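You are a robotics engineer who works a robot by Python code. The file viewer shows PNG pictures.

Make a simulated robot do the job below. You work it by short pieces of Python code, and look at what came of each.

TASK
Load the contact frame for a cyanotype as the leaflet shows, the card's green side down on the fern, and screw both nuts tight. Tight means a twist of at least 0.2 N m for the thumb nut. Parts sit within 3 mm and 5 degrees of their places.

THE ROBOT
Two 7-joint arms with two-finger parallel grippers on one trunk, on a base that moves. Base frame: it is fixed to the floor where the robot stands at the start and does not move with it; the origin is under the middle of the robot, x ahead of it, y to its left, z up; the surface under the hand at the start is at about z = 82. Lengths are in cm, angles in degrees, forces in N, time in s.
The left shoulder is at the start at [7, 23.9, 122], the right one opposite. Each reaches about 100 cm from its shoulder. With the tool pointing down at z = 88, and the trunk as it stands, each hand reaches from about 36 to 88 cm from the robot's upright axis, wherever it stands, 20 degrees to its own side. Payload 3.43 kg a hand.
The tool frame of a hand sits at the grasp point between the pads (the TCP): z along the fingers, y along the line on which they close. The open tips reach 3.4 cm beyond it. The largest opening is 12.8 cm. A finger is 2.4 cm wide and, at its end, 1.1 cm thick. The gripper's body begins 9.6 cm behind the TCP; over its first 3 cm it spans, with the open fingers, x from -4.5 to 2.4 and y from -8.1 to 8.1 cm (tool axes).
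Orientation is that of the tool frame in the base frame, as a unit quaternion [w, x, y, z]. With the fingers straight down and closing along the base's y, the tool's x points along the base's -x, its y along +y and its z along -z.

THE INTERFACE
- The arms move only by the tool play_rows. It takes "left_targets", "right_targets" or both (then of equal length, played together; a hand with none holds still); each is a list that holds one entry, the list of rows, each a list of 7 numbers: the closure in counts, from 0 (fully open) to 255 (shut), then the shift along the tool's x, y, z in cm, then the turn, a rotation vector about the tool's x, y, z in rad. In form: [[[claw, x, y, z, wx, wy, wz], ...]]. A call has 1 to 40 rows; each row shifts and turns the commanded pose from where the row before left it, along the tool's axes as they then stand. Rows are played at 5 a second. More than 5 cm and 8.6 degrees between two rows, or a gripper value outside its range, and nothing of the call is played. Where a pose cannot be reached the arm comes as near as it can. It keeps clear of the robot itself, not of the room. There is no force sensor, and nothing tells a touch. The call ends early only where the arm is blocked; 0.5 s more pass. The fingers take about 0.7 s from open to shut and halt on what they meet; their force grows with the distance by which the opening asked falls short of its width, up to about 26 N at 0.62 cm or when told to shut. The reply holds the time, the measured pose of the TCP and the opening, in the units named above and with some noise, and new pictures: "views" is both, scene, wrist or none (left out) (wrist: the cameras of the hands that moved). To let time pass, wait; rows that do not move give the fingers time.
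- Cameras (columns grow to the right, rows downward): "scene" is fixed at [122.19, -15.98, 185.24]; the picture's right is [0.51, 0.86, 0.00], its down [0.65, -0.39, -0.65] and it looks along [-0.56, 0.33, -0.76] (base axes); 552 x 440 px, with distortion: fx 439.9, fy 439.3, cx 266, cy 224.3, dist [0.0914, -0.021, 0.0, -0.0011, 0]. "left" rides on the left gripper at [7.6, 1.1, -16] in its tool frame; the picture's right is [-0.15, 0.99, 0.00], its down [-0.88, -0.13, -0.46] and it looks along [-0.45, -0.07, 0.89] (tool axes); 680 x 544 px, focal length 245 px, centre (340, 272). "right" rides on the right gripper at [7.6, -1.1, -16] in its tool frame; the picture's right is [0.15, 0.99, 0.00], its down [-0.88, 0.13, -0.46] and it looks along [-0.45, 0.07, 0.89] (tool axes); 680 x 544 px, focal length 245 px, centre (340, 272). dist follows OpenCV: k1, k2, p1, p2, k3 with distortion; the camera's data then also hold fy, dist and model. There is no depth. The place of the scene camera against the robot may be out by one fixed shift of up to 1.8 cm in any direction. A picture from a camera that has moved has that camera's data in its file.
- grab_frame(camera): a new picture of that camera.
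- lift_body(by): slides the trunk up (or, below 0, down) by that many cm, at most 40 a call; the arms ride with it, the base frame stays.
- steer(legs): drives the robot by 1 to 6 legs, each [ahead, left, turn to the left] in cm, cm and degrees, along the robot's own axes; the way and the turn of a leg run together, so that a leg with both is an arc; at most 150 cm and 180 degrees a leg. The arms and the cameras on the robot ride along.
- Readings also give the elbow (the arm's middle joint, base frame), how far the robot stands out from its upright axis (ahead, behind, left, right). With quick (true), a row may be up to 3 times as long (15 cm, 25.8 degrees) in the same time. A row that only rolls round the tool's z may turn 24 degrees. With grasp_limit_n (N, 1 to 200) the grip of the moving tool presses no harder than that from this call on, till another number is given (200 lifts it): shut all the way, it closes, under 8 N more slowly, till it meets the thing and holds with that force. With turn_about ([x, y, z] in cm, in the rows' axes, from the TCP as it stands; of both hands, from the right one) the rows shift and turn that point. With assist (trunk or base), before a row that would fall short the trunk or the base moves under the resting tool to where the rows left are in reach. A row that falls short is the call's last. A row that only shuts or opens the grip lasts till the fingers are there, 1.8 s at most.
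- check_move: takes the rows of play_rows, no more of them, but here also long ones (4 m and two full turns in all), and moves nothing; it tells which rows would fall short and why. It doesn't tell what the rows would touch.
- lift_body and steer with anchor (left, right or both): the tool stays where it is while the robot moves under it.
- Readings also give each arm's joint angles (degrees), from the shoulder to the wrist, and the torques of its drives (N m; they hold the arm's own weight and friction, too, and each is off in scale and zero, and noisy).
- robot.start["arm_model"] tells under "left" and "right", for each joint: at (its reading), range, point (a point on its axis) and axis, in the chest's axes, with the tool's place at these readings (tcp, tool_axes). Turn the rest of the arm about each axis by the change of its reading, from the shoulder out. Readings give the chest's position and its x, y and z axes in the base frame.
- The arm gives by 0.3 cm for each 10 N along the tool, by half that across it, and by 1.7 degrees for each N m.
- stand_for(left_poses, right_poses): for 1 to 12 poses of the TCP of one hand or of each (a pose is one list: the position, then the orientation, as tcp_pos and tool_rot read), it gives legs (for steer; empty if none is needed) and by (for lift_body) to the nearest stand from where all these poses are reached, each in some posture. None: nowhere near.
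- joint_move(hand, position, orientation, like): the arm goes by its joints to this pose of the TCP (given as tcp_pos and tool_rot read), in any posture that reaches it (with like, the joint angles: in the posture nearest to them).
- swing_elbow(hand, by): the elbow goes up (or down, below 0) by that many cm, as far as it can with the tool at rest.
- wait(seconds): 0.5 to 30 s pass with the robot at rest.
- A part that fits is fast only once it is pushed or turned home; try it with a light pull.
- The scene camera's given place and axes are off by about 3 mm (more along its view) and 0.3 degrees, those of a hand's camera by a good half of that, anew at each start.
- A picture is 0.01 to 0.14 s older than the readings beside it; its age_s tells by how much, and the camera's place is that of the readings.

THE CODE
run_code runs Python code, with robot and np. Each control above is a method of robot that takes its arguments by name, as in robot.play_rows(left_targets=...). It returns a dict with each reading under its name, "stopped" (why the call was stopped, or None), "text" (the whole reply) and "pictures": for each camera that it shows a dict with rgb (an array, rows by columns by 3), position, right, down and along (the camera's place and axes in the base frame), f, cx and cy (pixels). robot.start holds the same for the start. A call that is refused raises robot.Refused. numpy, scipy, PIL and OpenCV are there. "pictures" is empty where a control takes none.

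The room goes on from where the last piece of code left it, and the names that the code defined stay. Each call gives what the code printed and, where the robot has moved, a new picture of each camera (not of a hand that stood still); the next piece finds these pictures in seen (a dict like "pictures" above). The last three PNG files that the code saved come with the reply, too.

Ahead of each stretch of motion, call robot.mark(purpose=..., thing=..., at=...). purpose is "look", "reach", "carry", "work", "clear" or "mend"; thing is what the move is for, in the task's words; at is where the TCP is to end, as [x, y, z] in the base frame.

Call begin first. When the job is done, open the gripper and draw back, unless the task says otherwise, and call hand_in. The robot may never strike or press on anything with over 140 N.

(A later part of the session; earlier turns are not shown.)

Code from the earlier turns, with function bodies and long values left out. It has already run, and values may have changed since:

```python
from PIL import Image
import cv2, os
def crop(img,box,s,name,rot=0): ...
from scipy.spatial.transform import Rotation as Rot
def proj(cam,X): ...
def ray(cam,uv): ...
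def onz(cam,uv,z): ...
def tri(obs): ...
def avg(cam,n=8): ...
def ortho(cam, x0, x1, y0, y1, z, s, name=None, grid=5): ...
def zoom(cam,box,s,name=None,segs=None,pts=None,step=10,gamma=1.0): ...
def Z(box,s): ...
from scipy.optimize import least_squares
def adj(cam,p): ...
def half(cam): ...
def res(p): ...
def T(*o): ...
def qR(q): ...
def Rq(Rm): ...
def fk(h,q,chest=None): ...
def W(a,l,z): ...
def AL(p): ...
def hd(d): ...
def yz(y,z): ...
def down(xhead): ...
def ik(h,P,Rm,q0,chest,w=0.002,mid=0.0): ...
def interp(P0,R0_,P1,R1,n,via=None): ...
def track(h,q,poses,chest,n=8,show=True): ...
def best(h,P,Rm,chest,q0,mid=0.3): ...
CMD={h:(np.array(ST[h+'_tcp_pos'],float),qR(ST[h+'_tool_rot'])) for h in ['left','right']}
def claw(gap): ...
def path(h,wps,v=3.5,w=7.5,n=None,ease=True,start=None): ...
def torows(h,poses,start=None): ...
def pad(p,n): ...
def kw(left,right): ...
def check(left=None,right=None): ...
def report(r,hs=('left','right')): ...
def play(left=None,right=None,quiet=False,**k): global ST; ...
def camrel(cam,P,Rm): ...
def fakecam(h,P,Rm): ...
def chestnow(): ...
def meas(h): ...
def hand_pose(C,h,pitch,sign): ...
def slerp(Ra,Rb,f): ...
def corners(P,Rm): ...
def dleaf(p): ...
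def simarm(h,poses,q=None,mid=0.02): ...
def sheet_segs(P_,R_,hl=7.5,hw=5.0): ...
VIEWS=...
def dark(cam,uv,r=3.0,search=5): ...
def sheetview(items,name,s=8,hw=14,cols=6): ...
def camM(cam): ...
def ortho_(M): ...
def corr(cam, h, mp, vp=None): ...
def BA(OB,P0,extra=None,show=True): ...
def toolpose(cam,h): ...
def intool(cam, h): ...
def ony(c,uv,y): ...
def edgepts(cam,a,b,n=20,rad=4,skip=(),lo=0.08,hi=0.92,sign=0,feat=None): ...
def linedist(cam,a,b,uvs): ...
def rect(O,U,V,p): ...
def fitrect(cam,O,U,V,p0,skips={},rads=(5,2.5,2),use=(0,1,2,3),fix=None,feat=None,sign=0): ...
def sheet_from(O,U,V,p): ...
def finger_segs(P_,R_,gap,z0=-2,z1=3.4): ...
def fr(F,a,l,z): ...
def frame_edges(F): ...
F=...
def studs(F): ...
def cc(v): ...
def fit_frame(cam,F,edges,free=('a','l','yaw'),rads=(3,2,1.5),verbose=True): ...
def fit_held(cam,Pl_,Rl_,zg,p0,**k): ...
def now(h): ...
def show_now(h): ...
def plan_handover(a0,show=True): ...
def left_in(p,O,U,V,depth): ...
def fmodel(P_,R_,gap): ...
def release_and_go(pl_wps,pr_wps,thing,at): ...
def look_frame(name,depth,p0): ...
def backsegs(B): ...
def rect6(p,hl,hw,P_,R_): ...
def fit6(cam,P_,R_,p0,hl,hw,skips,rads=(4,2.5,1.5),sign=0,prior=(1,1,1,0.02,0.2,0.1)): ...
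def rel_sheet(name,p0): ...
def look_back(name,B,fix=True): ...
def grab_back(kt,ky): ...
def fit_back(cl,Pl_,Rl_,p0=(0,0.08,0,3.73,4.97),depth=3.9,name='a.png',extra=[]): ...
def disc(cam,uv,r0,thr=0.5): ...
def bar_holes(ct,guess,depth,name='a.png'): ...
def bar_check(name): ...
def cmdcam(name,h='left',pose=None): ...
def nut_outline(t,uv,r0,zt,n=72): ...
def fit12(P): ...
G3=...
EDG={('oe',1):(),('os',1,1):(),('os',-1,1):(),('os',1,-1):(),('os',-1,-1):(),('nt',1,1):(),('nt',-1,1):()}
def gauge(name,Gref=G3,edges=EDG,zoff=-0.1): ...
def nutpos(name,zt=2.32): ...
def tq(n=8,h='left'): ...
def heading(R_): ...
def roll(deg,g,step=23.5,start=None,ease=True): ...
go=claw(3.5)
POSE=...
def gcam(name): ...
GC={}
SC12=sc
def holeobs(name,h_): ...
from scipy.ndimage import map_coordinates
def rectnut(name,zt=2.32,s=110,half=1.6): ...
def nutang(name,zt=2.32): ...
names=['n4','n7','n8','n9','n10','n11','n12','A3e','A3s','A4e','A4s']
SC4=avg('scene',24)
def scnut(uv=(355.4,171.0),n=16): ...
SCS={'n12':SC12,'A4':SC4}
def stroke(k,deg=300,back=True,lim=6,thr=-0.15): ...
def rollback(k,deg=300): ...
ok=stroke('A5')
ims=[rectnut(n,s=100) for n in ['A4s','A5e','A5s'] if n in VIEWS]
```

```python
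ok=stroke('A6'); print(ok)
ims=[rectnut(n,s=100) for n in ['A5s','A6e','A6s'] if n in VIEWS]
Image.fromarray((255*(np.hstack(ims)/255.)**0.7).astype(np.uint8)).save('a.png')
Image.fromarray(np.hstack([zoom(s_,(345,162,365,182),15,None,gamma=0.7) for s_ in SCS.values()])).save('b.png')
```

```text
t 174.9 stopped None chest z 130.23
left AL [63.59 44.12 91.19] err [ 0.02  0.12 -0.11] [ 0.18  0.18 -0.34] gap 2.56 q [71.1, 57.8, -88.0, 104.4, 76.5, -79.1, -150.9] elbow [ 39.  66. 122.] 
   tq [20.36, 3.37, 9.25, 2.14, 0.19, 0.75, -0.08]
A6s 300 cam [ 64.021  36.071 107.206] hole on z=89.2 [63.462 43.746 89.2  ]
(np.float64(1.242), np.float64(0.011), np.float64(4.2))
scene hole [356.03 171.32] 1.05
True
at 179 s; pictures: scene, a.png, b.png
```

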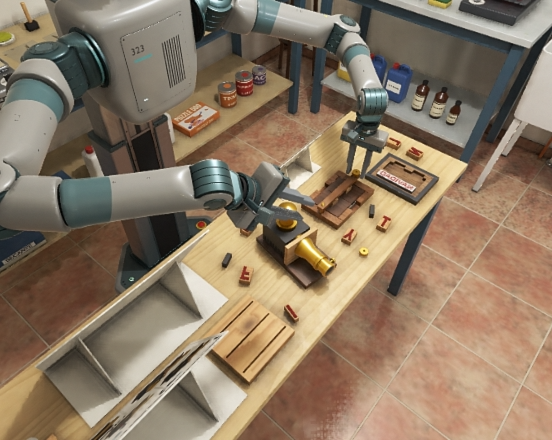

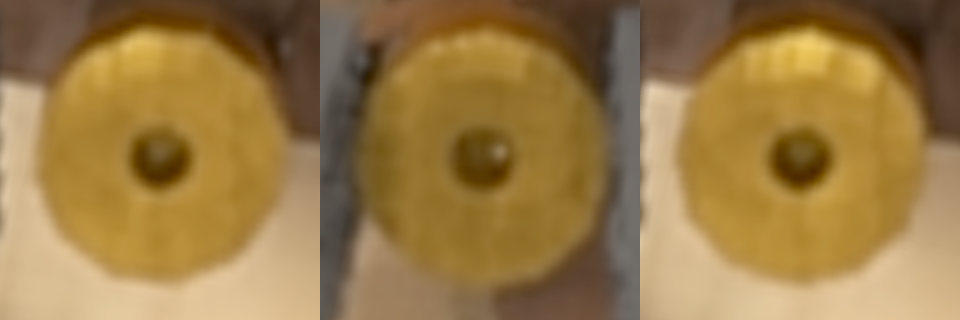

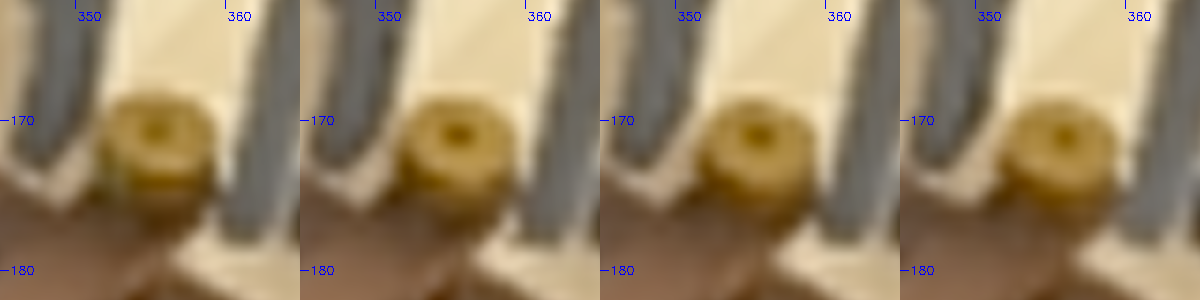

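```python
def shift(a,b,box):
    x0,y0,x1,y1=box; A=a['rgb'].astype(np.float32).mean(-1); B=b['rgb'].astype(np.float32).mean(-1)
    yy,xx=np.mgrid[y0:y1,x0:x1]; A=cv2.GaussianBlur(A,(0,0),0.7); B=cv2.GaussianBlur(B,(0,0),0.7)
    def f(q): return (map_coordinates(B,[yy+q[1],xx+q[0]],order=3)*q[2]+q[3]-A[yy,xx]).ravel()
    return least_squares(f,[0,0,1,0],loss='soft_l1').x[:2].round(2)
boxes={'frame far-left corner':(366,185,378,197),'frame near-right':(330,219,345,231),'right stud':(315,199,328,213),'chase':(408,195,422,208),'nut':(350,166,361,176)}
for k in ['A4','A5','A6']: print(k,{n:shift(SC12,SCS[k],b).tolist() for n,b in boxes.items()})
d=np.abs(SCS['A6']['rgb'].astype(float)-SC12['rgb']).mean(-1); o=dict(SC12); o['rgb']=np.repeat(np.clip(d*6,0,255).astype(np.uint8)[...,None],3,2)
Image.fromarray(np.hstack([zoom(SCS['A6'],(295,155,385,235),7,None,gamma=0.7),zoom(o,(295,155,385,235),7,None)])).save('a.png')
for n in ['n9','n12','A3s','A4s','A5s','A6s']: 
    a,l,z,h_=POSE[n]; G=fit_frame(cmdcam(n,pose=(W(a,l,z),down(h_))),G3,EDG,free=('a','l','yaw','zt'),rads=(4,2,1.5),verbose=False); print(n,round(G['a'],2),round(G['l'],2),round(np.degrees(G['yaw']),2),round(G['zt'],2)); nutpos(n)
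```

```text
A4 {'frame far-left corner': [0.01, 0.02], 'frame near-right': [0.0, 0.0], 'right stud': [-0.0, -0.03], 'chase': [0.0, 0.0], 'nut': [-0.08, 0.16]}
A5 {'frame far-left corner': [0.01, -0.01], 'frame near-right': [0.01, -0.04], 'right stud': [0.0, 0.0], 'chase': [0.0, -0.0], 'nut': [-0.33, -0.0]}
A6 {'frame far-left corner': [0.0, -0.0], 'frame near-right': [-0.14, -0.13], 'right stud': [-0.02, -0.31], 'chase': [-0.01, 0.0], 'nut': [-0.13, 0.27]}
n9 63.61 34.9 0.19 84.49
hole [340.28 253.18] 3.66 [0.113 0.043 2.32 ]
n12 63.55 34.9 0.09 84.48
hole [340.68 254.42] 3.72 [1.00e-03 5.90e-02 2.32e+00]
A3s 63.61 35.01 0.38 84.47
hole [340.53 255.43] 3.57 [-0.086  0.034  2.32 ]
A4s 63.57 34.97 0.21 84.51
hole [340.79 254.88] 3.59 [-0.041  0.062  2.32 ]
A5s 63.61 34.95 0.25 84.43
hole [340.21 253.68] 3.46 [0.07 0.03 2.32]
A6s 63.57 35.03 -0.19 84.48
hole [339.93 254.66] 3.56 [-0.011 -0.004  2.32 ]
at 179 s; pictures: a.png
```

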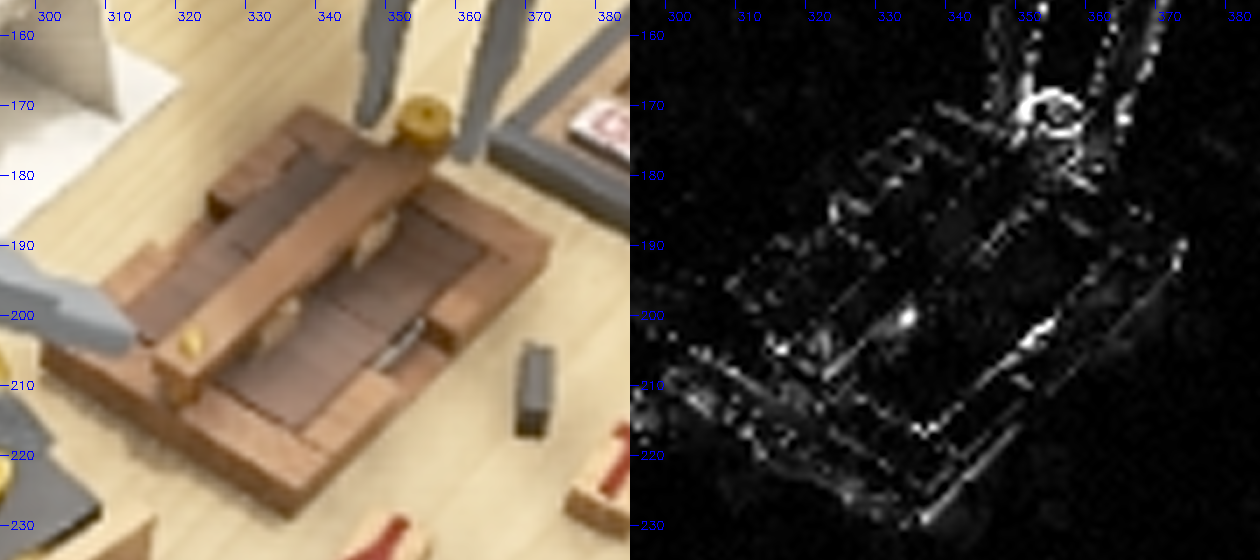

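```python
_,R_=CMD['left']; P1=W(63.6,44.03,91.15); P2=W(63.6,44.03,90.85)
r=play(left=[(P1,R_,go),(P1,R_,255),(P2,R_,255)],grasp_limit_n=18)
r=play(left=roll(15,255))
VIEWS['A7a']=('left',avg('left',8),1); print(nutang('A7a')); nutpos('A7a')
s_=avg('scene',12); print({n:shift(SCS['A6'],s_,b).tolist() for n,b in boxes.items()})
```

```text
t 180.2 stopped None chest z 130.34
left AL [63.59 43.91 91.08] err [-0.01 -0.12  0.23] [ 0.    0.   -0.16] gap 2.48 q [56.5, 56.1, -67.5, 104.2, 70.9, -88.4, 146.3] elbow [ 37.  66. 117.] 
   tq [16.04, 7.8, 5.84, 2.18, 0.08, 0.65, 0.04]
t 181.0 stopped None chest z 130.27
left AL [63.61 44.01 90.93] err [ 0.01 -0.02  0.08] [-0.06 -0.32  0.27] gap 2.34 q [57.0, 56.3, -68.5, 104.4, 71.0, -87.7, 132.0] elbow [ 37.  66. 117.] 
   tq [16.81, 8.64, 6.06, 2.07, 0.2, 0.15, -0.2]
(np.float64(1.274), np.float64(0.013), np.float64(19.7))
hole [341.06 255.16] 3.68 [-0.068  0.079  2.32 ]
{'frame far-left corner': [-0.13, 0.27], 'frame near-right': [-0.0, -0.03], 'right stud': [0.0, -0.0], 'chase': [0.0, 0.0], 'nut': [0.0, -0.0]}
at 181 s; pictures: scene, left
```

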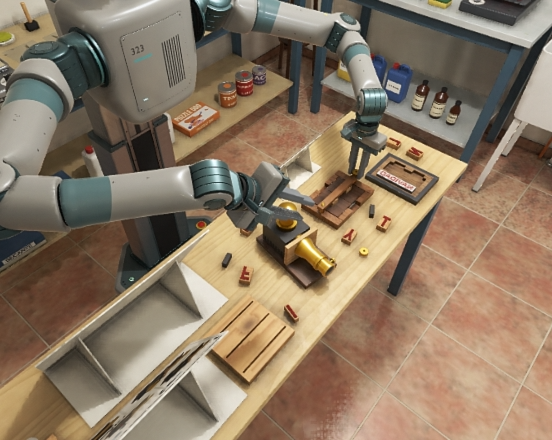

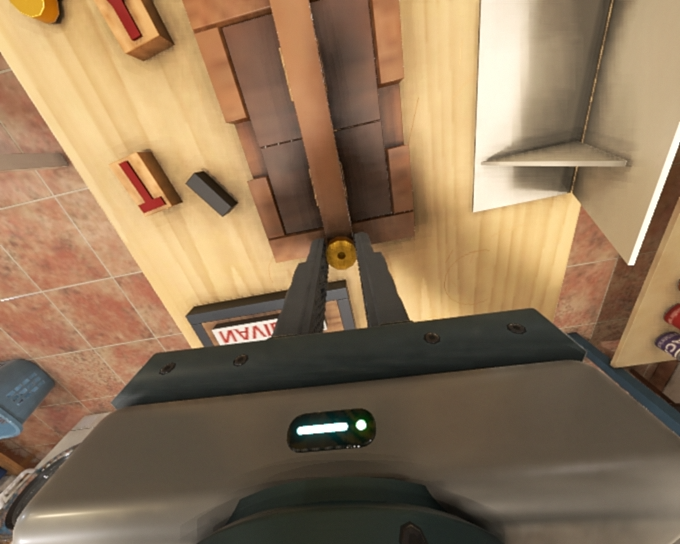

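```python
P_,R_=CMD['left']; P2=P_+[0,0,-0.12]
r=play(left=[(P2,R_@Rot.from_rotvec([0,0,np.radians(4)]).as_matrix(),255),(P2,R_@Rot.from_rotvec([0,0,np.radians(10)]).as_matrix(),255)],grasp_limit_n=26)
VIEWS['A7b']=('left',avg('left',8),1); print(nutang('A7b')); nutpos('A7b')
s_=avg('scene',12); print({n:shift(SCS['A6'],s_,b).tolist() for n,b in boxes.items()})
ims=[rectnut(n,s=100) for n in ['A6s','A7a','A7b'] if n in VIEWS]
Image.fromarray((255*(np.hstack(ims)/255.)**0.7).astype(np.uint8)).save('a.png')
G=gauge('A7b')
```

```text
t 181.9 stopped None chest z 130.42
left AL [63.61 44.01 90.93] err [ 0.01 -0.02  0.2 ] [-0.04 -0.16  0.43] gap 2.32 q [57.4, 56.3, -69.1, 104.2, 71.2, -87.4, 122.1] elbow [ 37.  66. 117.] 
   tq [16.2, 6.79, 5.58, 1.77, 0.09, 0.57, -0.27]
(np.float64(1.281), np.float64(0.016), np.float64(19.2))
hole [341.1  255.13] 3.71 [-0.067  0.083  2.32 ]
{'frame far-left corner': [-0.18, 0.33], 'frame near-right': [0.0, -0.01], 'right stud': [-0.01, 0.03], 'chase': [0.0, -0.0], 'nut': [0.0, 0.25]}
A7b TCP by picture [63.725 43.868 91.038] cmd [63.6  44.03 90.73] frame yaw -0.54
at 182 s; pictures: scene, left, a.png
```

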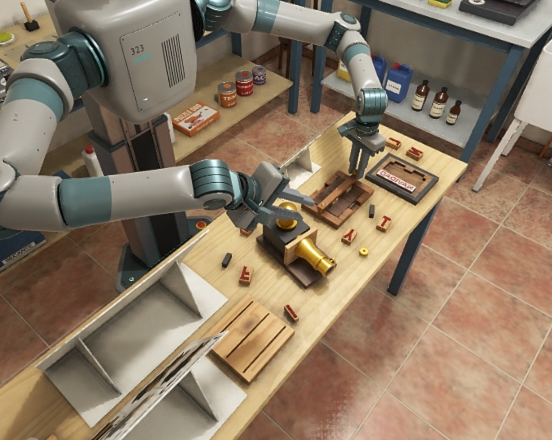

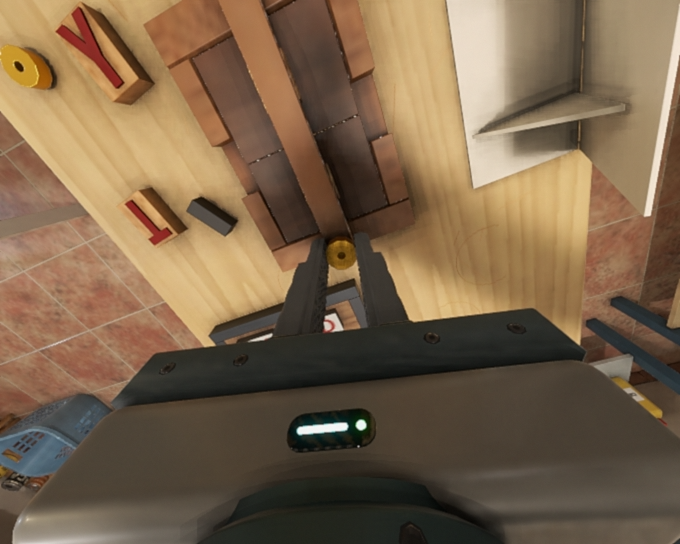

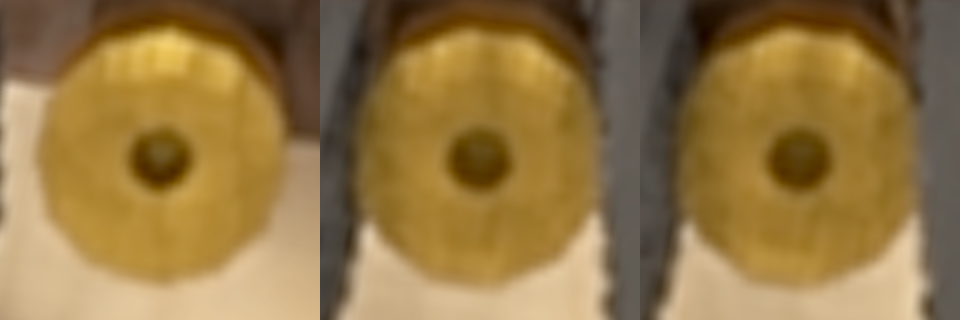

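```python
r=play(left=roll(7,255)+roll(14,255))
VIEWS['A7c']=('left',avg('left',8),1); print(nutang('A7c')); nutpos('A7c')
s_=avg('scene',12); print({n:shift(SCS['A6'],s_,b).tolist() for n,b in boxes.items()})
ims=[rectnut(n,s=100) for n in ['A7a','A7b','A7c'] if n in VIEWS]
Image.fromarray((255*(np.hstack(ims)/255.)**0.7).astype(np.uint8)).save('a.png')
G=gauge('A7c')
```

```text
t 182.9 stopped None chest z 130.42
left AL [63.6  44.01 90.92] err [ 0.   -0.02  0.19] [ 0.04 -0.11  0.56] gap 2.32 q [58.0, 56.5, -69.9, 104.2, 71.5, -87.0, 108.4] elbow [ 38.  66. 117.] 
   tq [16.59, 6.64, 6.09, 2.04, 0.05, 0.81, -0.28]
(np.float64(1.277), np.float64(0.014), np.float64(18.7))
hole [341.08 255.13] 3.66 [-0.066  0.082  2.32 ]
{'frame far-left corner': [-0.0, 0.28], 'frame near-right': [0.01, -0.01], 'right stud': [-0.0, -0.02], 'chase': [0.0, -0.0], 'nut': [-0.0, 0.88]}
A7c TCP by picture [63.744 43.845 91.025] cmd [63.6  44.03 90.73] frame yaw -0.72
at 183 s; pictures: scene, left, a.png
```

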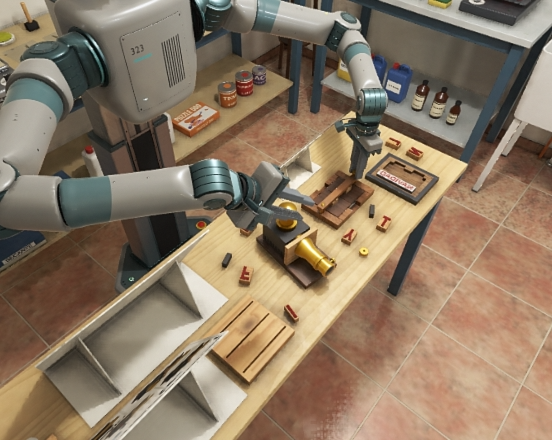

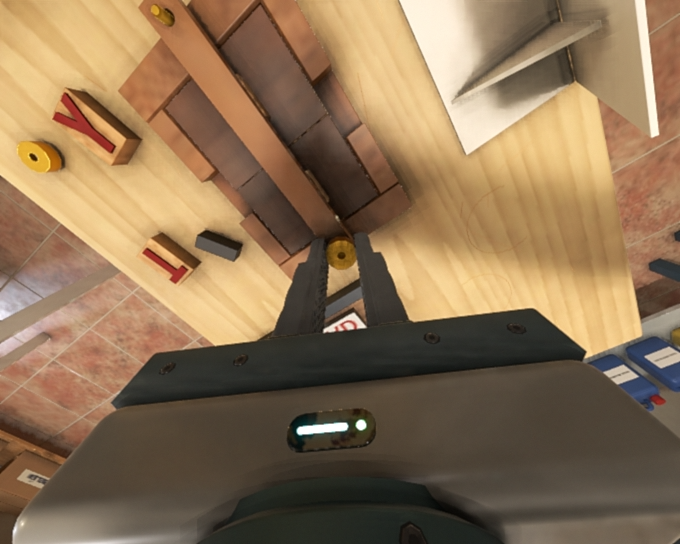

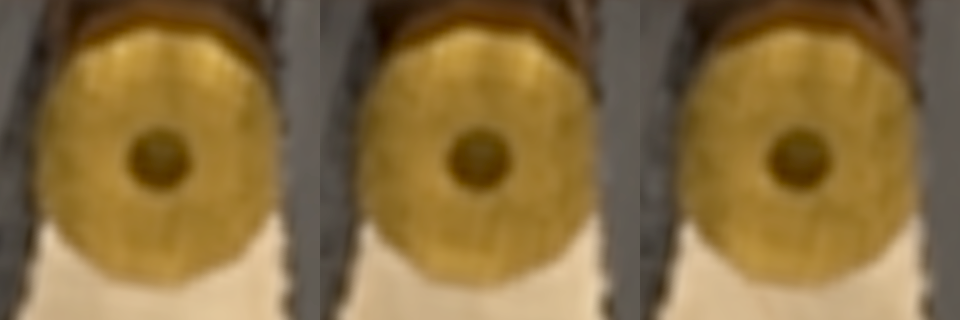

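```python
r=play(left=roll(8,255)+roll(16,255))
VIEWS['A7d']=('left',avg('left',8),1); print(nutang('A7d')); nutpos('A7d')
s_=avg('scene',12); print({n:shift(SCS['A6'],s_,b).tolist() for n,b in boxes.items()})
G=gauge('A7d')
zoom(cmdcam('A7d'),(20,0,420,300),3,'a.png',gamma=0.8)
```

```text
t 183.8 stopped None chest z 130.25
left AL [63.59 44.03 90.92] err [-0.01 -0.    0.19] [ 0.03 -0.11  0.5 ] gap 2.32 q [59.8, 56.9, -72.4, 104.3, 72.3, -85.9, 92.8] elbow [ 38.  66. 118.] 
   tq [16.4, 7.15, 6.19, 2.13, -0.1, 0.67, -0.3]
(np.float64(1.272), np.float64(0.016), np.float64(16.5))
hole [341.  255.2] 3.59 [-0.072  0.074  2.32 ]
{'frame far-left corner': [-0.01, 0.26], 'frame near-right': [0.0, -0.03], 'right stud': [-0.01, -0.01], 'chase': [-0.0, -0.0], 'nut': [-0.3, -0.66]}
A7d TCP by picture [63.723 43.831 91.041] cmd [63.6  44.03 90.73] frame yaw -0.81
at 184 s; pictures: scene, left, a.png
```

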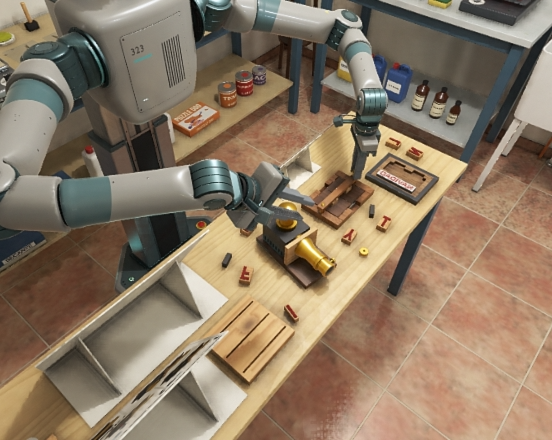

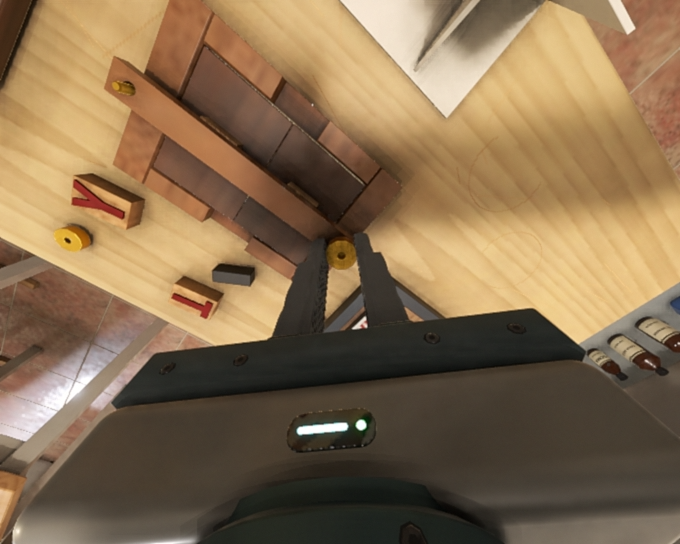

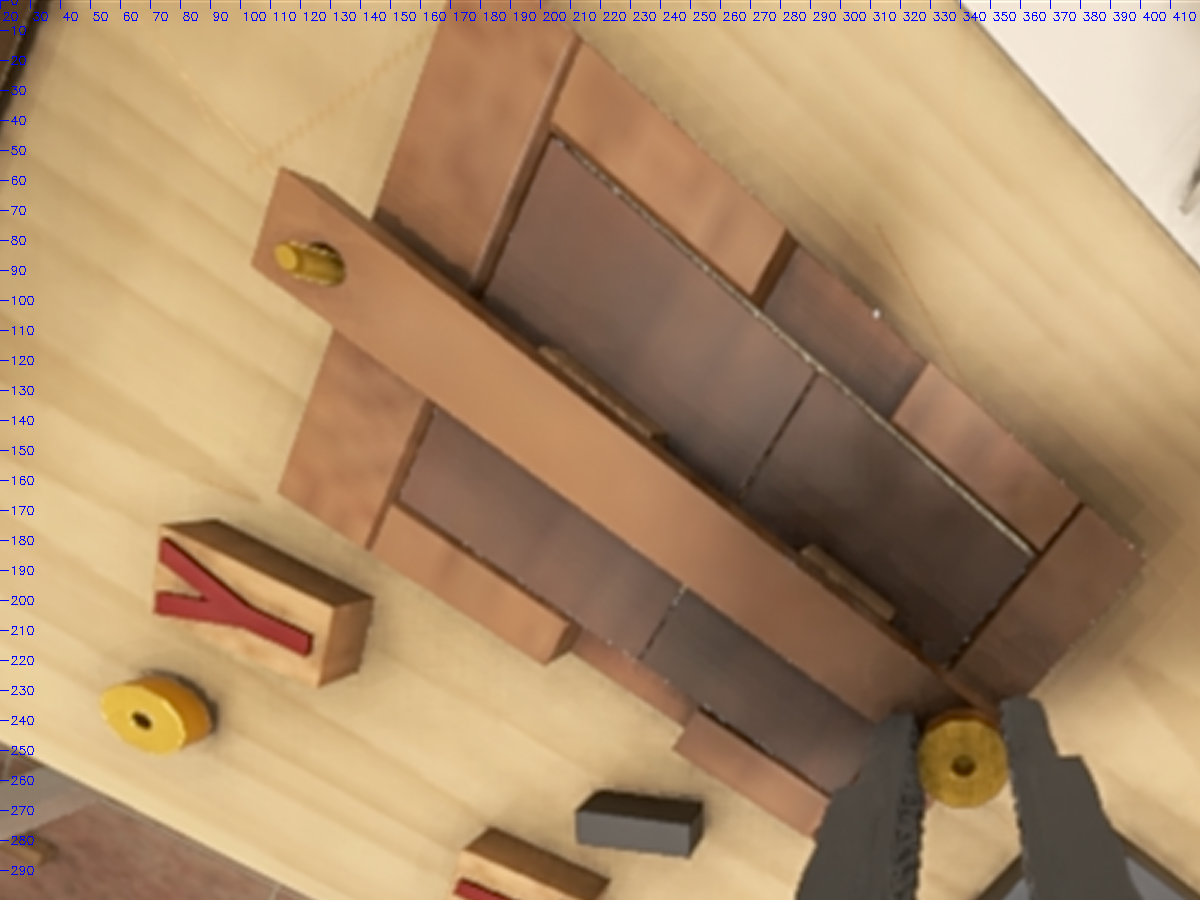

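```python
r=play(left=roll(8,255)+roll(16,255)+roll(24,255))
VIEWS['A7f']=('left',avg('left',8),1); print(nutang('A7f')); nutpos('A7f')
s_=avg('scene',12); print({n:shift(SCS['A6'],s_,b).tolist() for n,b in boxes.items()})
G=gauge('A7f')
ims=[rectnut(n,s=100) for n in ['A7b','A7c','A7d','A7f'] if n in VIEWS]
Image.fromarray((255*(np.hstack(ims)/255.)**0.7).astype(np.uint8)).save('a.png')
```

```text
t 185.1 stopped None chest z 130.25
left AL [63.58 44.03 90.91] err [-0.02  0.    0.18] [-0.11 -0.    0.69] gap 2.33 q [60.6, 57.0, -73.6, 104.2, 72.7, -85.3, 69.0] elbow [ 37.  66. 118.] 
   tq [16.15, 7.02, 5.52, 2.22, 0.03, 0.38, -0.4]
(np.float64(1.282), np.float64(0.024), np.float64(16.0))
hole [341.05 255.27] 3.73 [-0.078  0.078  2.32 ]
{'frame far-left corner': [0.11, 0.33], 'frame near-right': [0.0, 0.0], 'right stud': [0.0, -0.03], 'chase': [0.0, -0.0], 'nut': [-0.09, 29.49]}
A7f TCP by picture [63.721 43.82  90.985] cmd [63.6  44.03 90.73] frame yaw -0.78
at 185 s; pictures: scene, left, a.png
```

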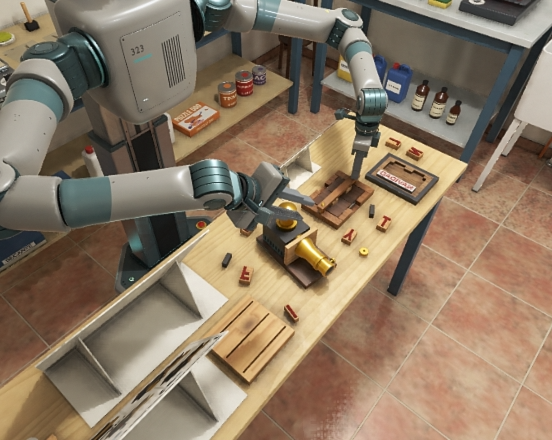

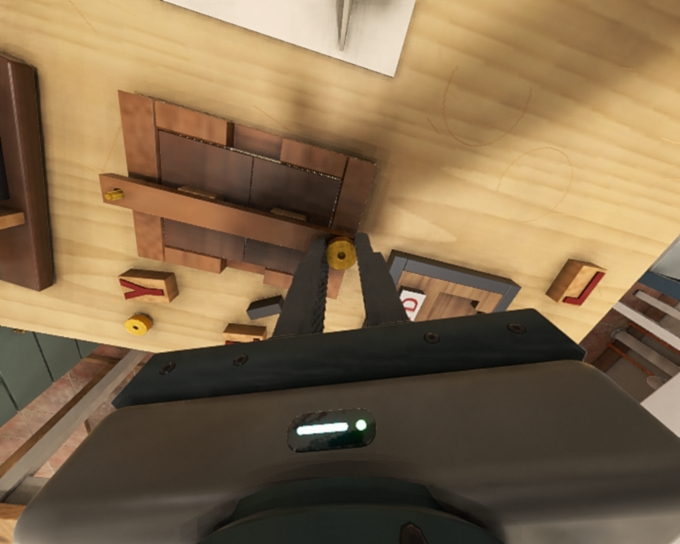

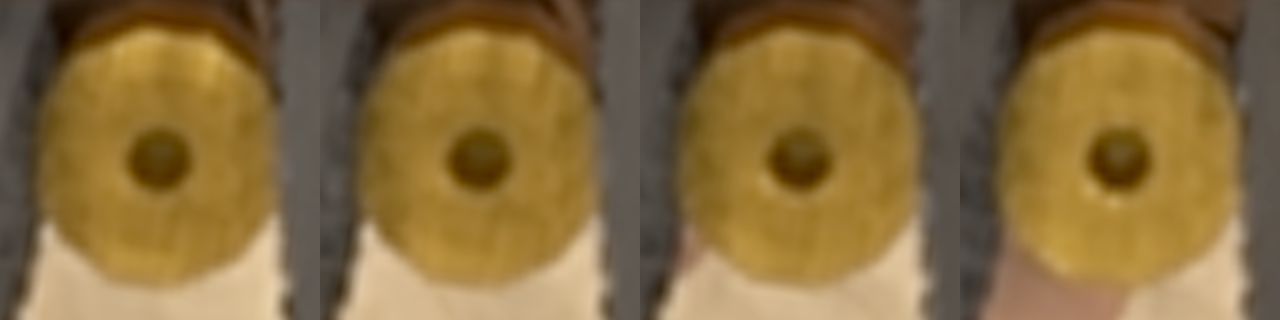

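```python
P_,R_=CMD['left']; g=claw(4.2)
robot.mark(purpose='clear',thing='first thumb nut',at=W(63.6,44.03,93.5).tolist())
P1=W(63.6,44.03,91.0)
r=play(left=[(P1,R_,255),(P1,R_,g)],quiet=True,grasp_limit_n=15)
print(r['left_finger_gap'],r['left_joint torques'])
robot.mark(purpose='reach',thing='second thumb nut',at=W(81.25,22.86,85.85).tolist())
Rn=down(240)
p=path('left',[(W(63.7,43.95,93.2),R_,g),(W(68,39.5,94.6),down(226),g),(W(78.5,26,92.5),down(237),g),(W(81.25,22.86,88.8),Rn,g)],v=3.5,w=7.5)
print(len(p)); check(left=p); print(simarm('left',p))
r=play(left=p)
VIEWS['m1']=('left',avg('left',8),1); c=cc('m1'); show_now('left')
t=intool(VIEWS['m1'][1],'left')
uv=proj(t,[0,0.08,5.3]); b=(int(uv[0])-60,int(uv[1])-50,int(uv[0])+60,int(uv[1])+50)
zoom(t,b,8,'a.png',pts=[[0,0.08,5.3]]); print(b)
SCA=avg('scene',16); zoom(SCA,(295,155,385,235),9,'b.png',gamma=0.7)
```

```text
4.27 [19.22, 8.46, 8.21, 2.5, 0.05, 0.03, -0.07]
10
every row is in reach
(array([ 69.01077621,  18.30857049, -76.43896322,  59.479587  ,
        69.59768734, -85.41352319,  81.28658644]), array([ 53.61964766,  41.96619093, 116.2165272 ]), np.float64(43.71882317360138), np.float64(0.00016460602559461692))
t 189.1 stopped None chest z 130.23
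left AL [81.14 22.84 88.9 ] err [-0.11 -0.02  0.1 ] [-0.11 -0.02 -0.25] gap 4.27 q [68.3, 19.0, -74.9, 61.9, 68.3, -86.7, 82.0] elbow [ 54.  43. 116.] 
   tq [28.83, 0.55, 6.68, 2.69, 0.04, 0.21, -0.07]
left now [81.07 22.87 88.92] err [-0.18  0.01  0.12] [-0.1   0.1  -0.42]
(280, 191, 400, 291)
at 189 s; pictures: scene, left, a.png, b.png
```

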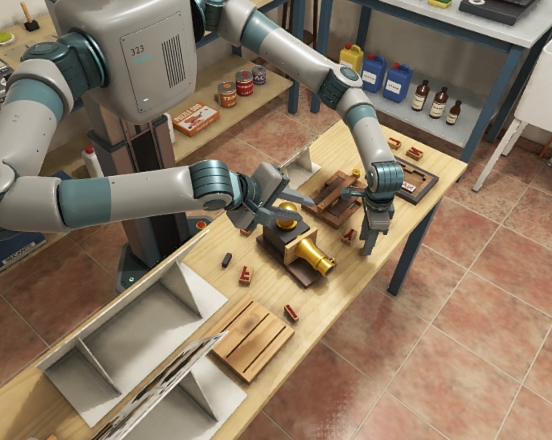

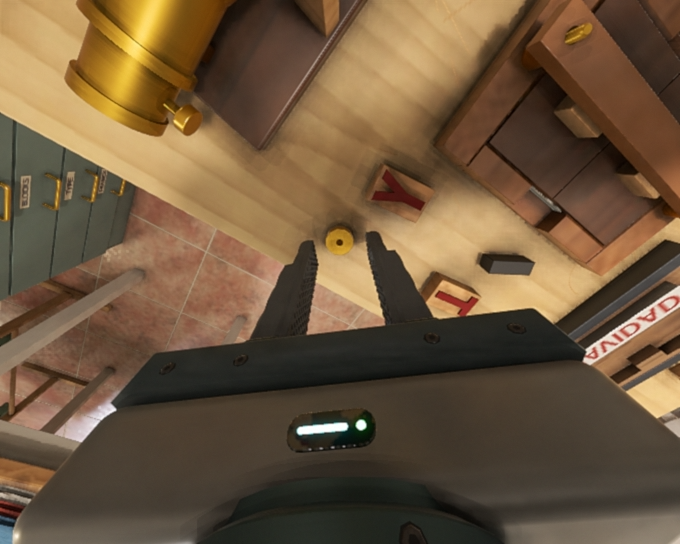

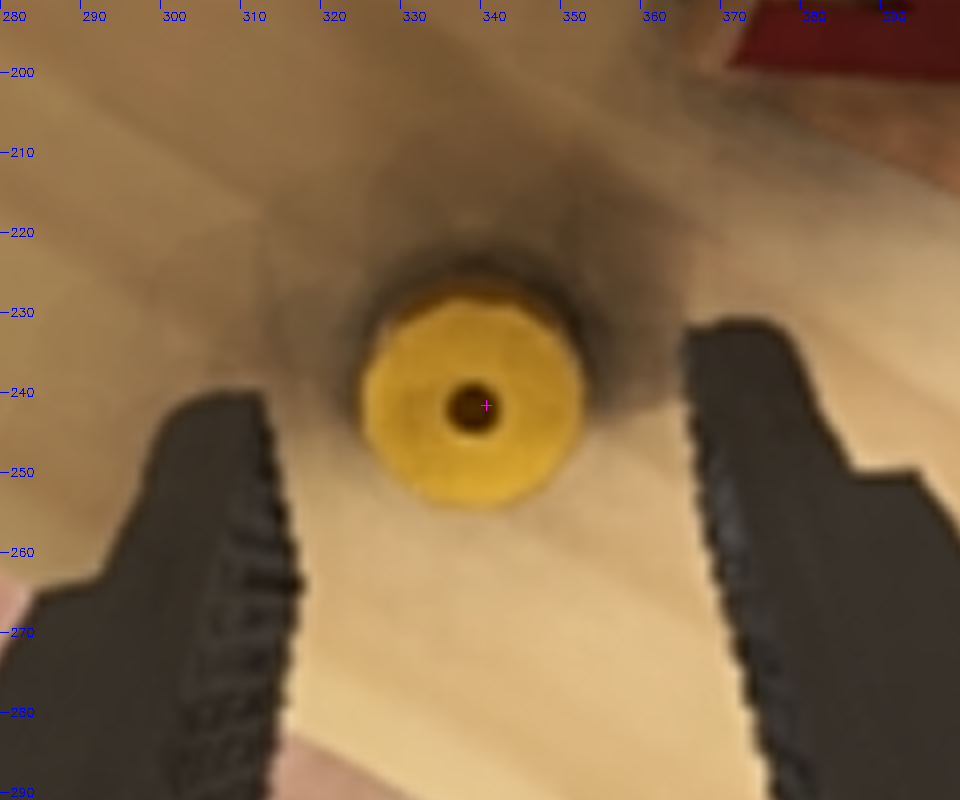

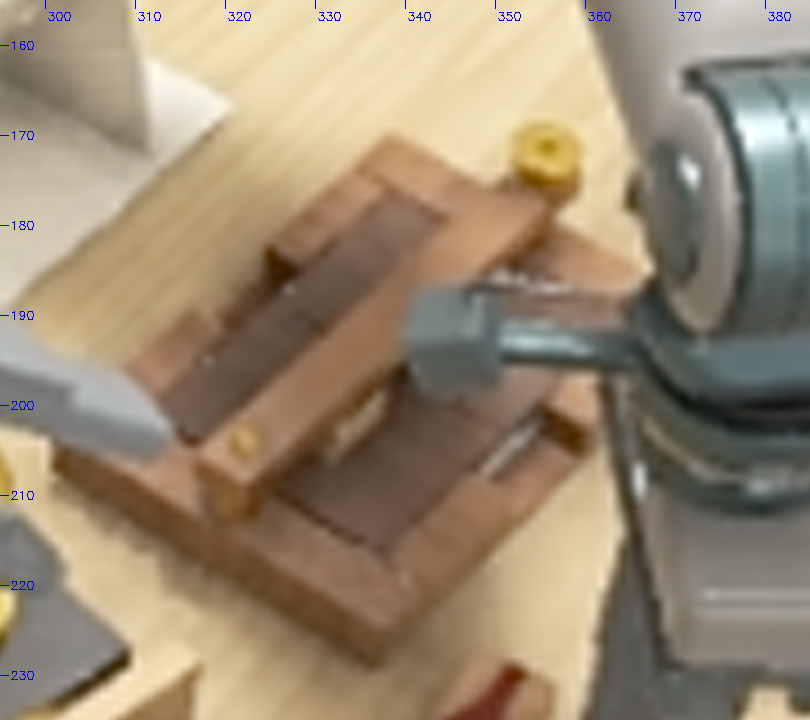

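```python
t=intool(VIEWS['m1'][1],'left')
uv,r_=disc(t,(339.3,242),3.3); X=onz(t,uv,5.45); print(uv,r_,X.round(3),fit12(nut_outline(t,uv-[0,0.4],14,5.45)))
P0,R0=CMD['left']; Pg=P0+R0@np.array([X[0]-0.0,X[1]-0.075,0]); Pg[2]=85.85; print(AL(Pg))
p=path('left',[(Pg,R0,claw(3.6))],v=1.2,n=3)
r=play(left=p+[(Pg,R0,claw(3.6))],quiet=True)
r=play(left=[(Pg,R0,255)],grasp_limit_n=15)
VIEWS['m2']=('left',avg('left',8),1); t=intool(VIEWS['m2'][1],'left'); show_now('left')
zoom(t,(290,209,390,299),9,'a.png',pts=[[0,0.08,2.4]]); nutpos('m2',2.4)
```

```text
[339.12238033 242.02548637] 3.218794359406974 [-0.07  -0.076  5.45 ] (array([-0.021, -0.083]), np.float64(1.235), np.float64(12.7), np.float64(0.0097))
[81.40277523 22.7931082  85.85      ]
t 191.5 stopped None chest z 130.23
left AL [81.35 22.77 85.74] err [-0.05 -0.02 -0.11] [-0.02  0.11 -0.1 ] gap 2.37 q [66.4, 17.4, -75.0, 57.8, 67.0, -84.2, 80.3] elbow [ 53.  41. 115.] 
   tq [28.98, 0.52, 5.84, 2.71, 0.07, 0.08, -0.09]
left now [81.48 22.74 85.9 ] err [ 0.08 -0.06  0.05] [-0.    0.24 -0.08]
hole [341.04 254.07] 3.74 [-0.007  0.087  2.4  ]
at 192 s; pictures: scene, left, a.png
```

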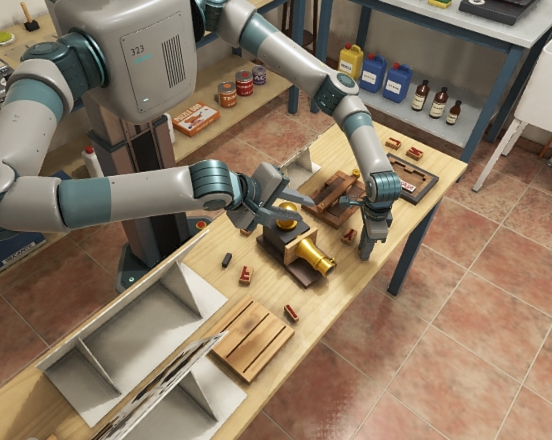

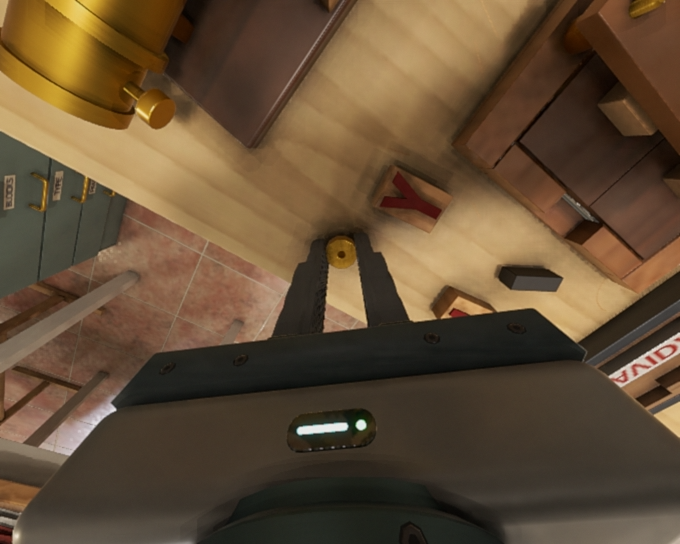

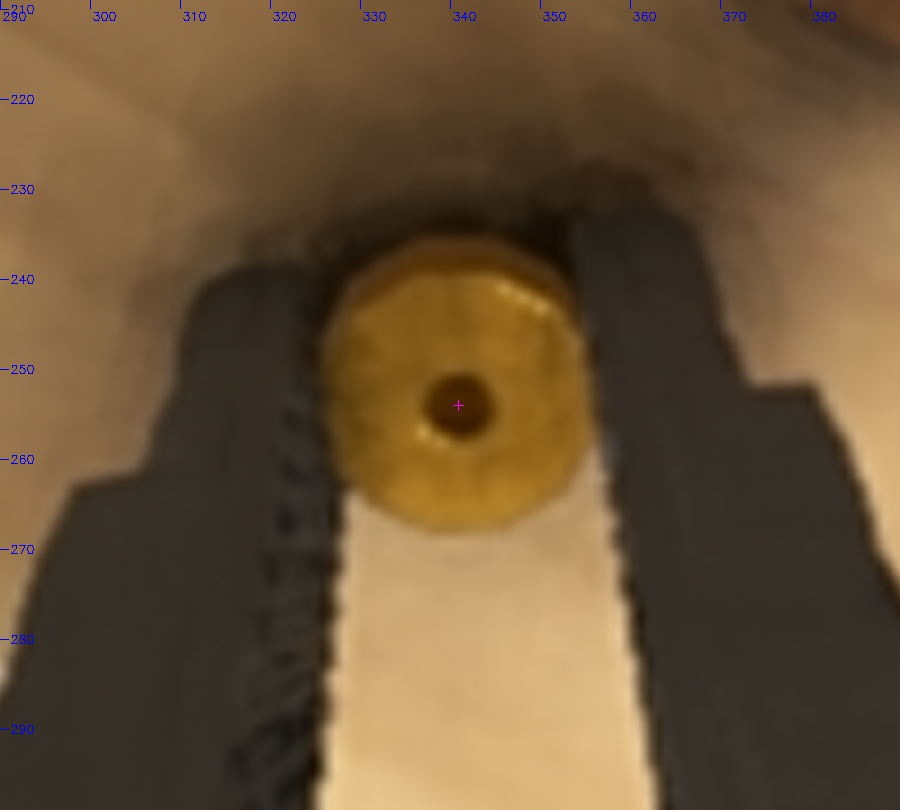

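```python
Rs2=down(279)
robot.mark(purpose='carry',thing='second thumb nut',at=W(63.58,26.2,91.6).tolist())
p=path('left',[(W(81.2,22.9,88.3),down(243),255),(W(76,24.6,93.4),down(256),255),(W(68,27.0,95.2),down(272),255),(W(63.58,27.4,94.3),Rs2,255)],v=3.0,w=7.5)
print(len(p)); check(left=p); print(simarm('left',p))
r=play(left=p)
VIEWS['m3']=('left',avg('left',10),1); show_now('left'); nutpos('m3',2.34)
cm=cmdcam('m3',pose=(CMD['left'][0]+[0,0,-0.05],Rs2))
zoom(cm,(305,195,375,275),11,'a.png',gamma=0.7,pts=[W(63.5,26.2,88.5)])
```

```text
9
every row is in reach
(array([ 61.598918  ,  39.1229717 , -69.87759978, 108.01886012,
        69.67171162, -97.52509978, 144.31695694]), array([ 46.10093655,  56.15419894, 114.60856787]), np.float64(42.98542038857391), np.float64(0.00023044945506341837))
t 193.8 stopped None chest z 130.05
left AL [63.67 27.36 94.29] err [ 0.09 -0.04 -0.01] [ 0.1   0.06 -0.08] gap 2.37 q [61.6, 39.1, -69.6, 108.9, 69.6, -98.4, 144.9] elbow [ 46.  56. 115.] 
   tq [21.49, 3.95, 8.0, 2.47, 0.08, 0.07, 0.01]
left now [63.54 27.42 94.31] err [-0.04  0.02  0.01] [ 0.2   0.07 -0.26]
hole [341.04 254.25] 3.51 [2.00e-03 8.90e-02 2.34e+00]
at 194 s; pictures: scene, left, a.png
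```

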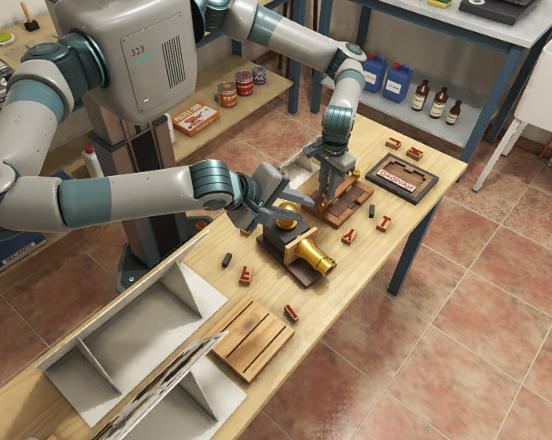

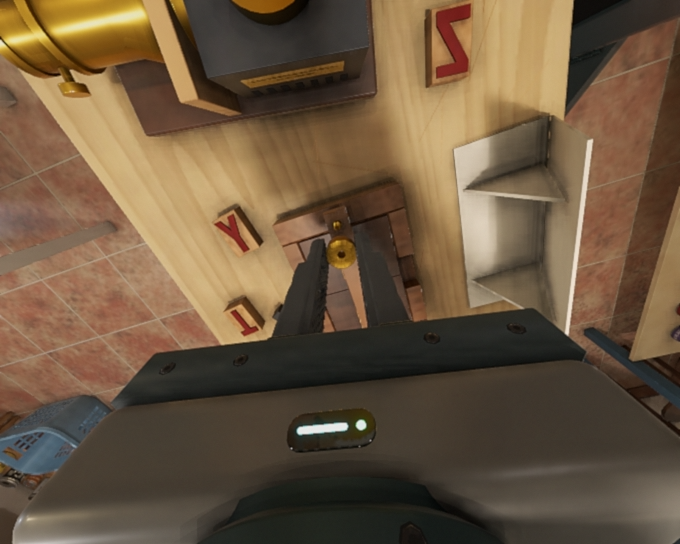

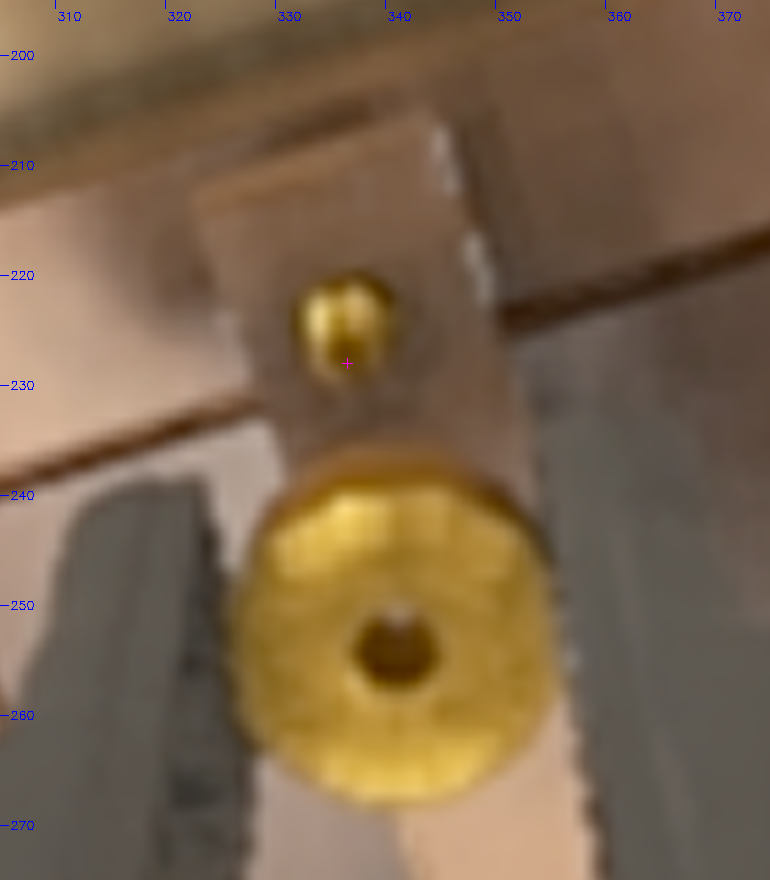

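```python
zz=Z((305,195,375,275),11)
tip=onz(cm,zz(346,355),88.5); bh=onz(cm,zz(347,315),87.4); print(AL(tip).round(3),AL(bh).round(3))
ER={('oe',-1):(),('os',1,-1):(),('os',-1,-1):(),('os',-1,1):(),('nt',-1,-1):()}
Gm=fit_frame(cm,dict(F,l=35.05,yaw=0.0),ER,free=('a','l','yaw','zt'),rads=(3,2,1.5))
print('stud by frame',AL(fr(Gm,0,-8.9,88.5)).round(3))
zoom(cm,(255,165,435,330),5,'b.png',gamma=0.7,segs=list(frame_edges(Gm).values()))
stud=(2*tip+bh)/3; T=stud-Rs2@np.array([0.0,0.088,0]); T[2]=0; print('target',AL(T).round(3))
```

```text
[63.49  26.133 88.5  ] [63.483 26.111 87.4  ]
{'a': np.float64(63.519), 'l': np.float64(35.151), 'yaw': np.float64(-0.002), 'zt': np.float64(84.448)} yawdeg -0.1 {('oe', -1): (15, 0.06), ('os', 1, -1): (13, -0.02), ('os', -1, -1): (13, -0.02), ('os', -1, 1): (12, -0.07), ('nt', -1, -1): (16, 0.02)}
stud by frame [63.503 26.251 88.5  ]
target [63.574 26.111  0.   ]
at 194 s; pictures: b.png
```

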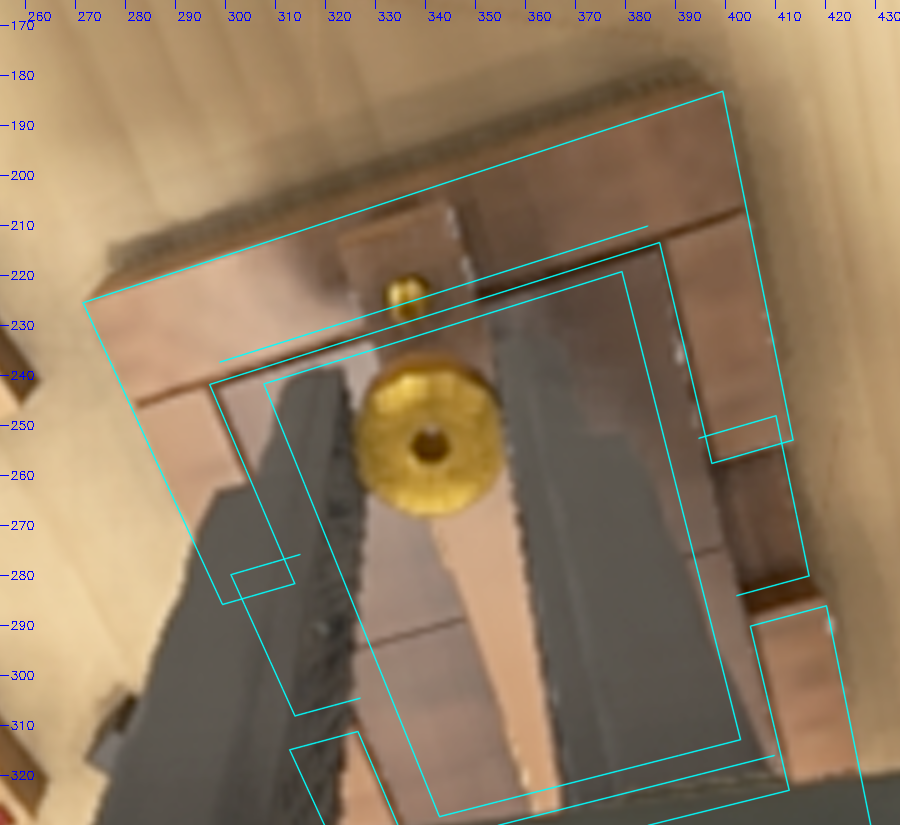

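```python
Ta,Tl=63.575,26.13
p=[(W(Ta,26.8,93.8),Rs2,255),(W(Ta,26.25,93.1),Rs2,255),(W(Ta,Tl,92.6),Rs2,255),(W(Ta,Tl,92.25),Rs2,255),(W(Ta,Tl,91.9),Rs2,255)]
r=play(left=p)
VIEWS['m4']=('left',avg('left',10),1); show_now('left'); nutpos('m4',2.34)
G=gauge('m4',Gref=Gm,edges=ER,zoff=-0.05)
zoom(cmdcam('m4'),(290,205,390,295),9,'a.png',gamma=0.7)
```

```text
t 195.3 stopped None chest z 130.05
left AL [63.5  26.22 91.95] err [-0.08  0.09  0.05] [-0.14 -0.22 -0.08] gap 2.37 q [59.7, 37.5, -70.5, 107.5, 67.1, -96.5, 145.0] elbow [ 46.  56. 113.] 
   tq [21.47, 4.13, 7.62, 3.15, -0.09, 0.21, -0.02]
left now [63.59 26.27 91.95] err [0.02 0.14 0.05] [-0.1  -0.13 -0.25]
hole [341.14 253.81] 3.91 [0.039 0.102 2.34 ]
m4 TCP by picture [63.59  26.119 91.8  ] cmd [63.58 26.13 91.9 ] frame yaw -0.36
at 195 s; pictures: scene, left, a.png
```

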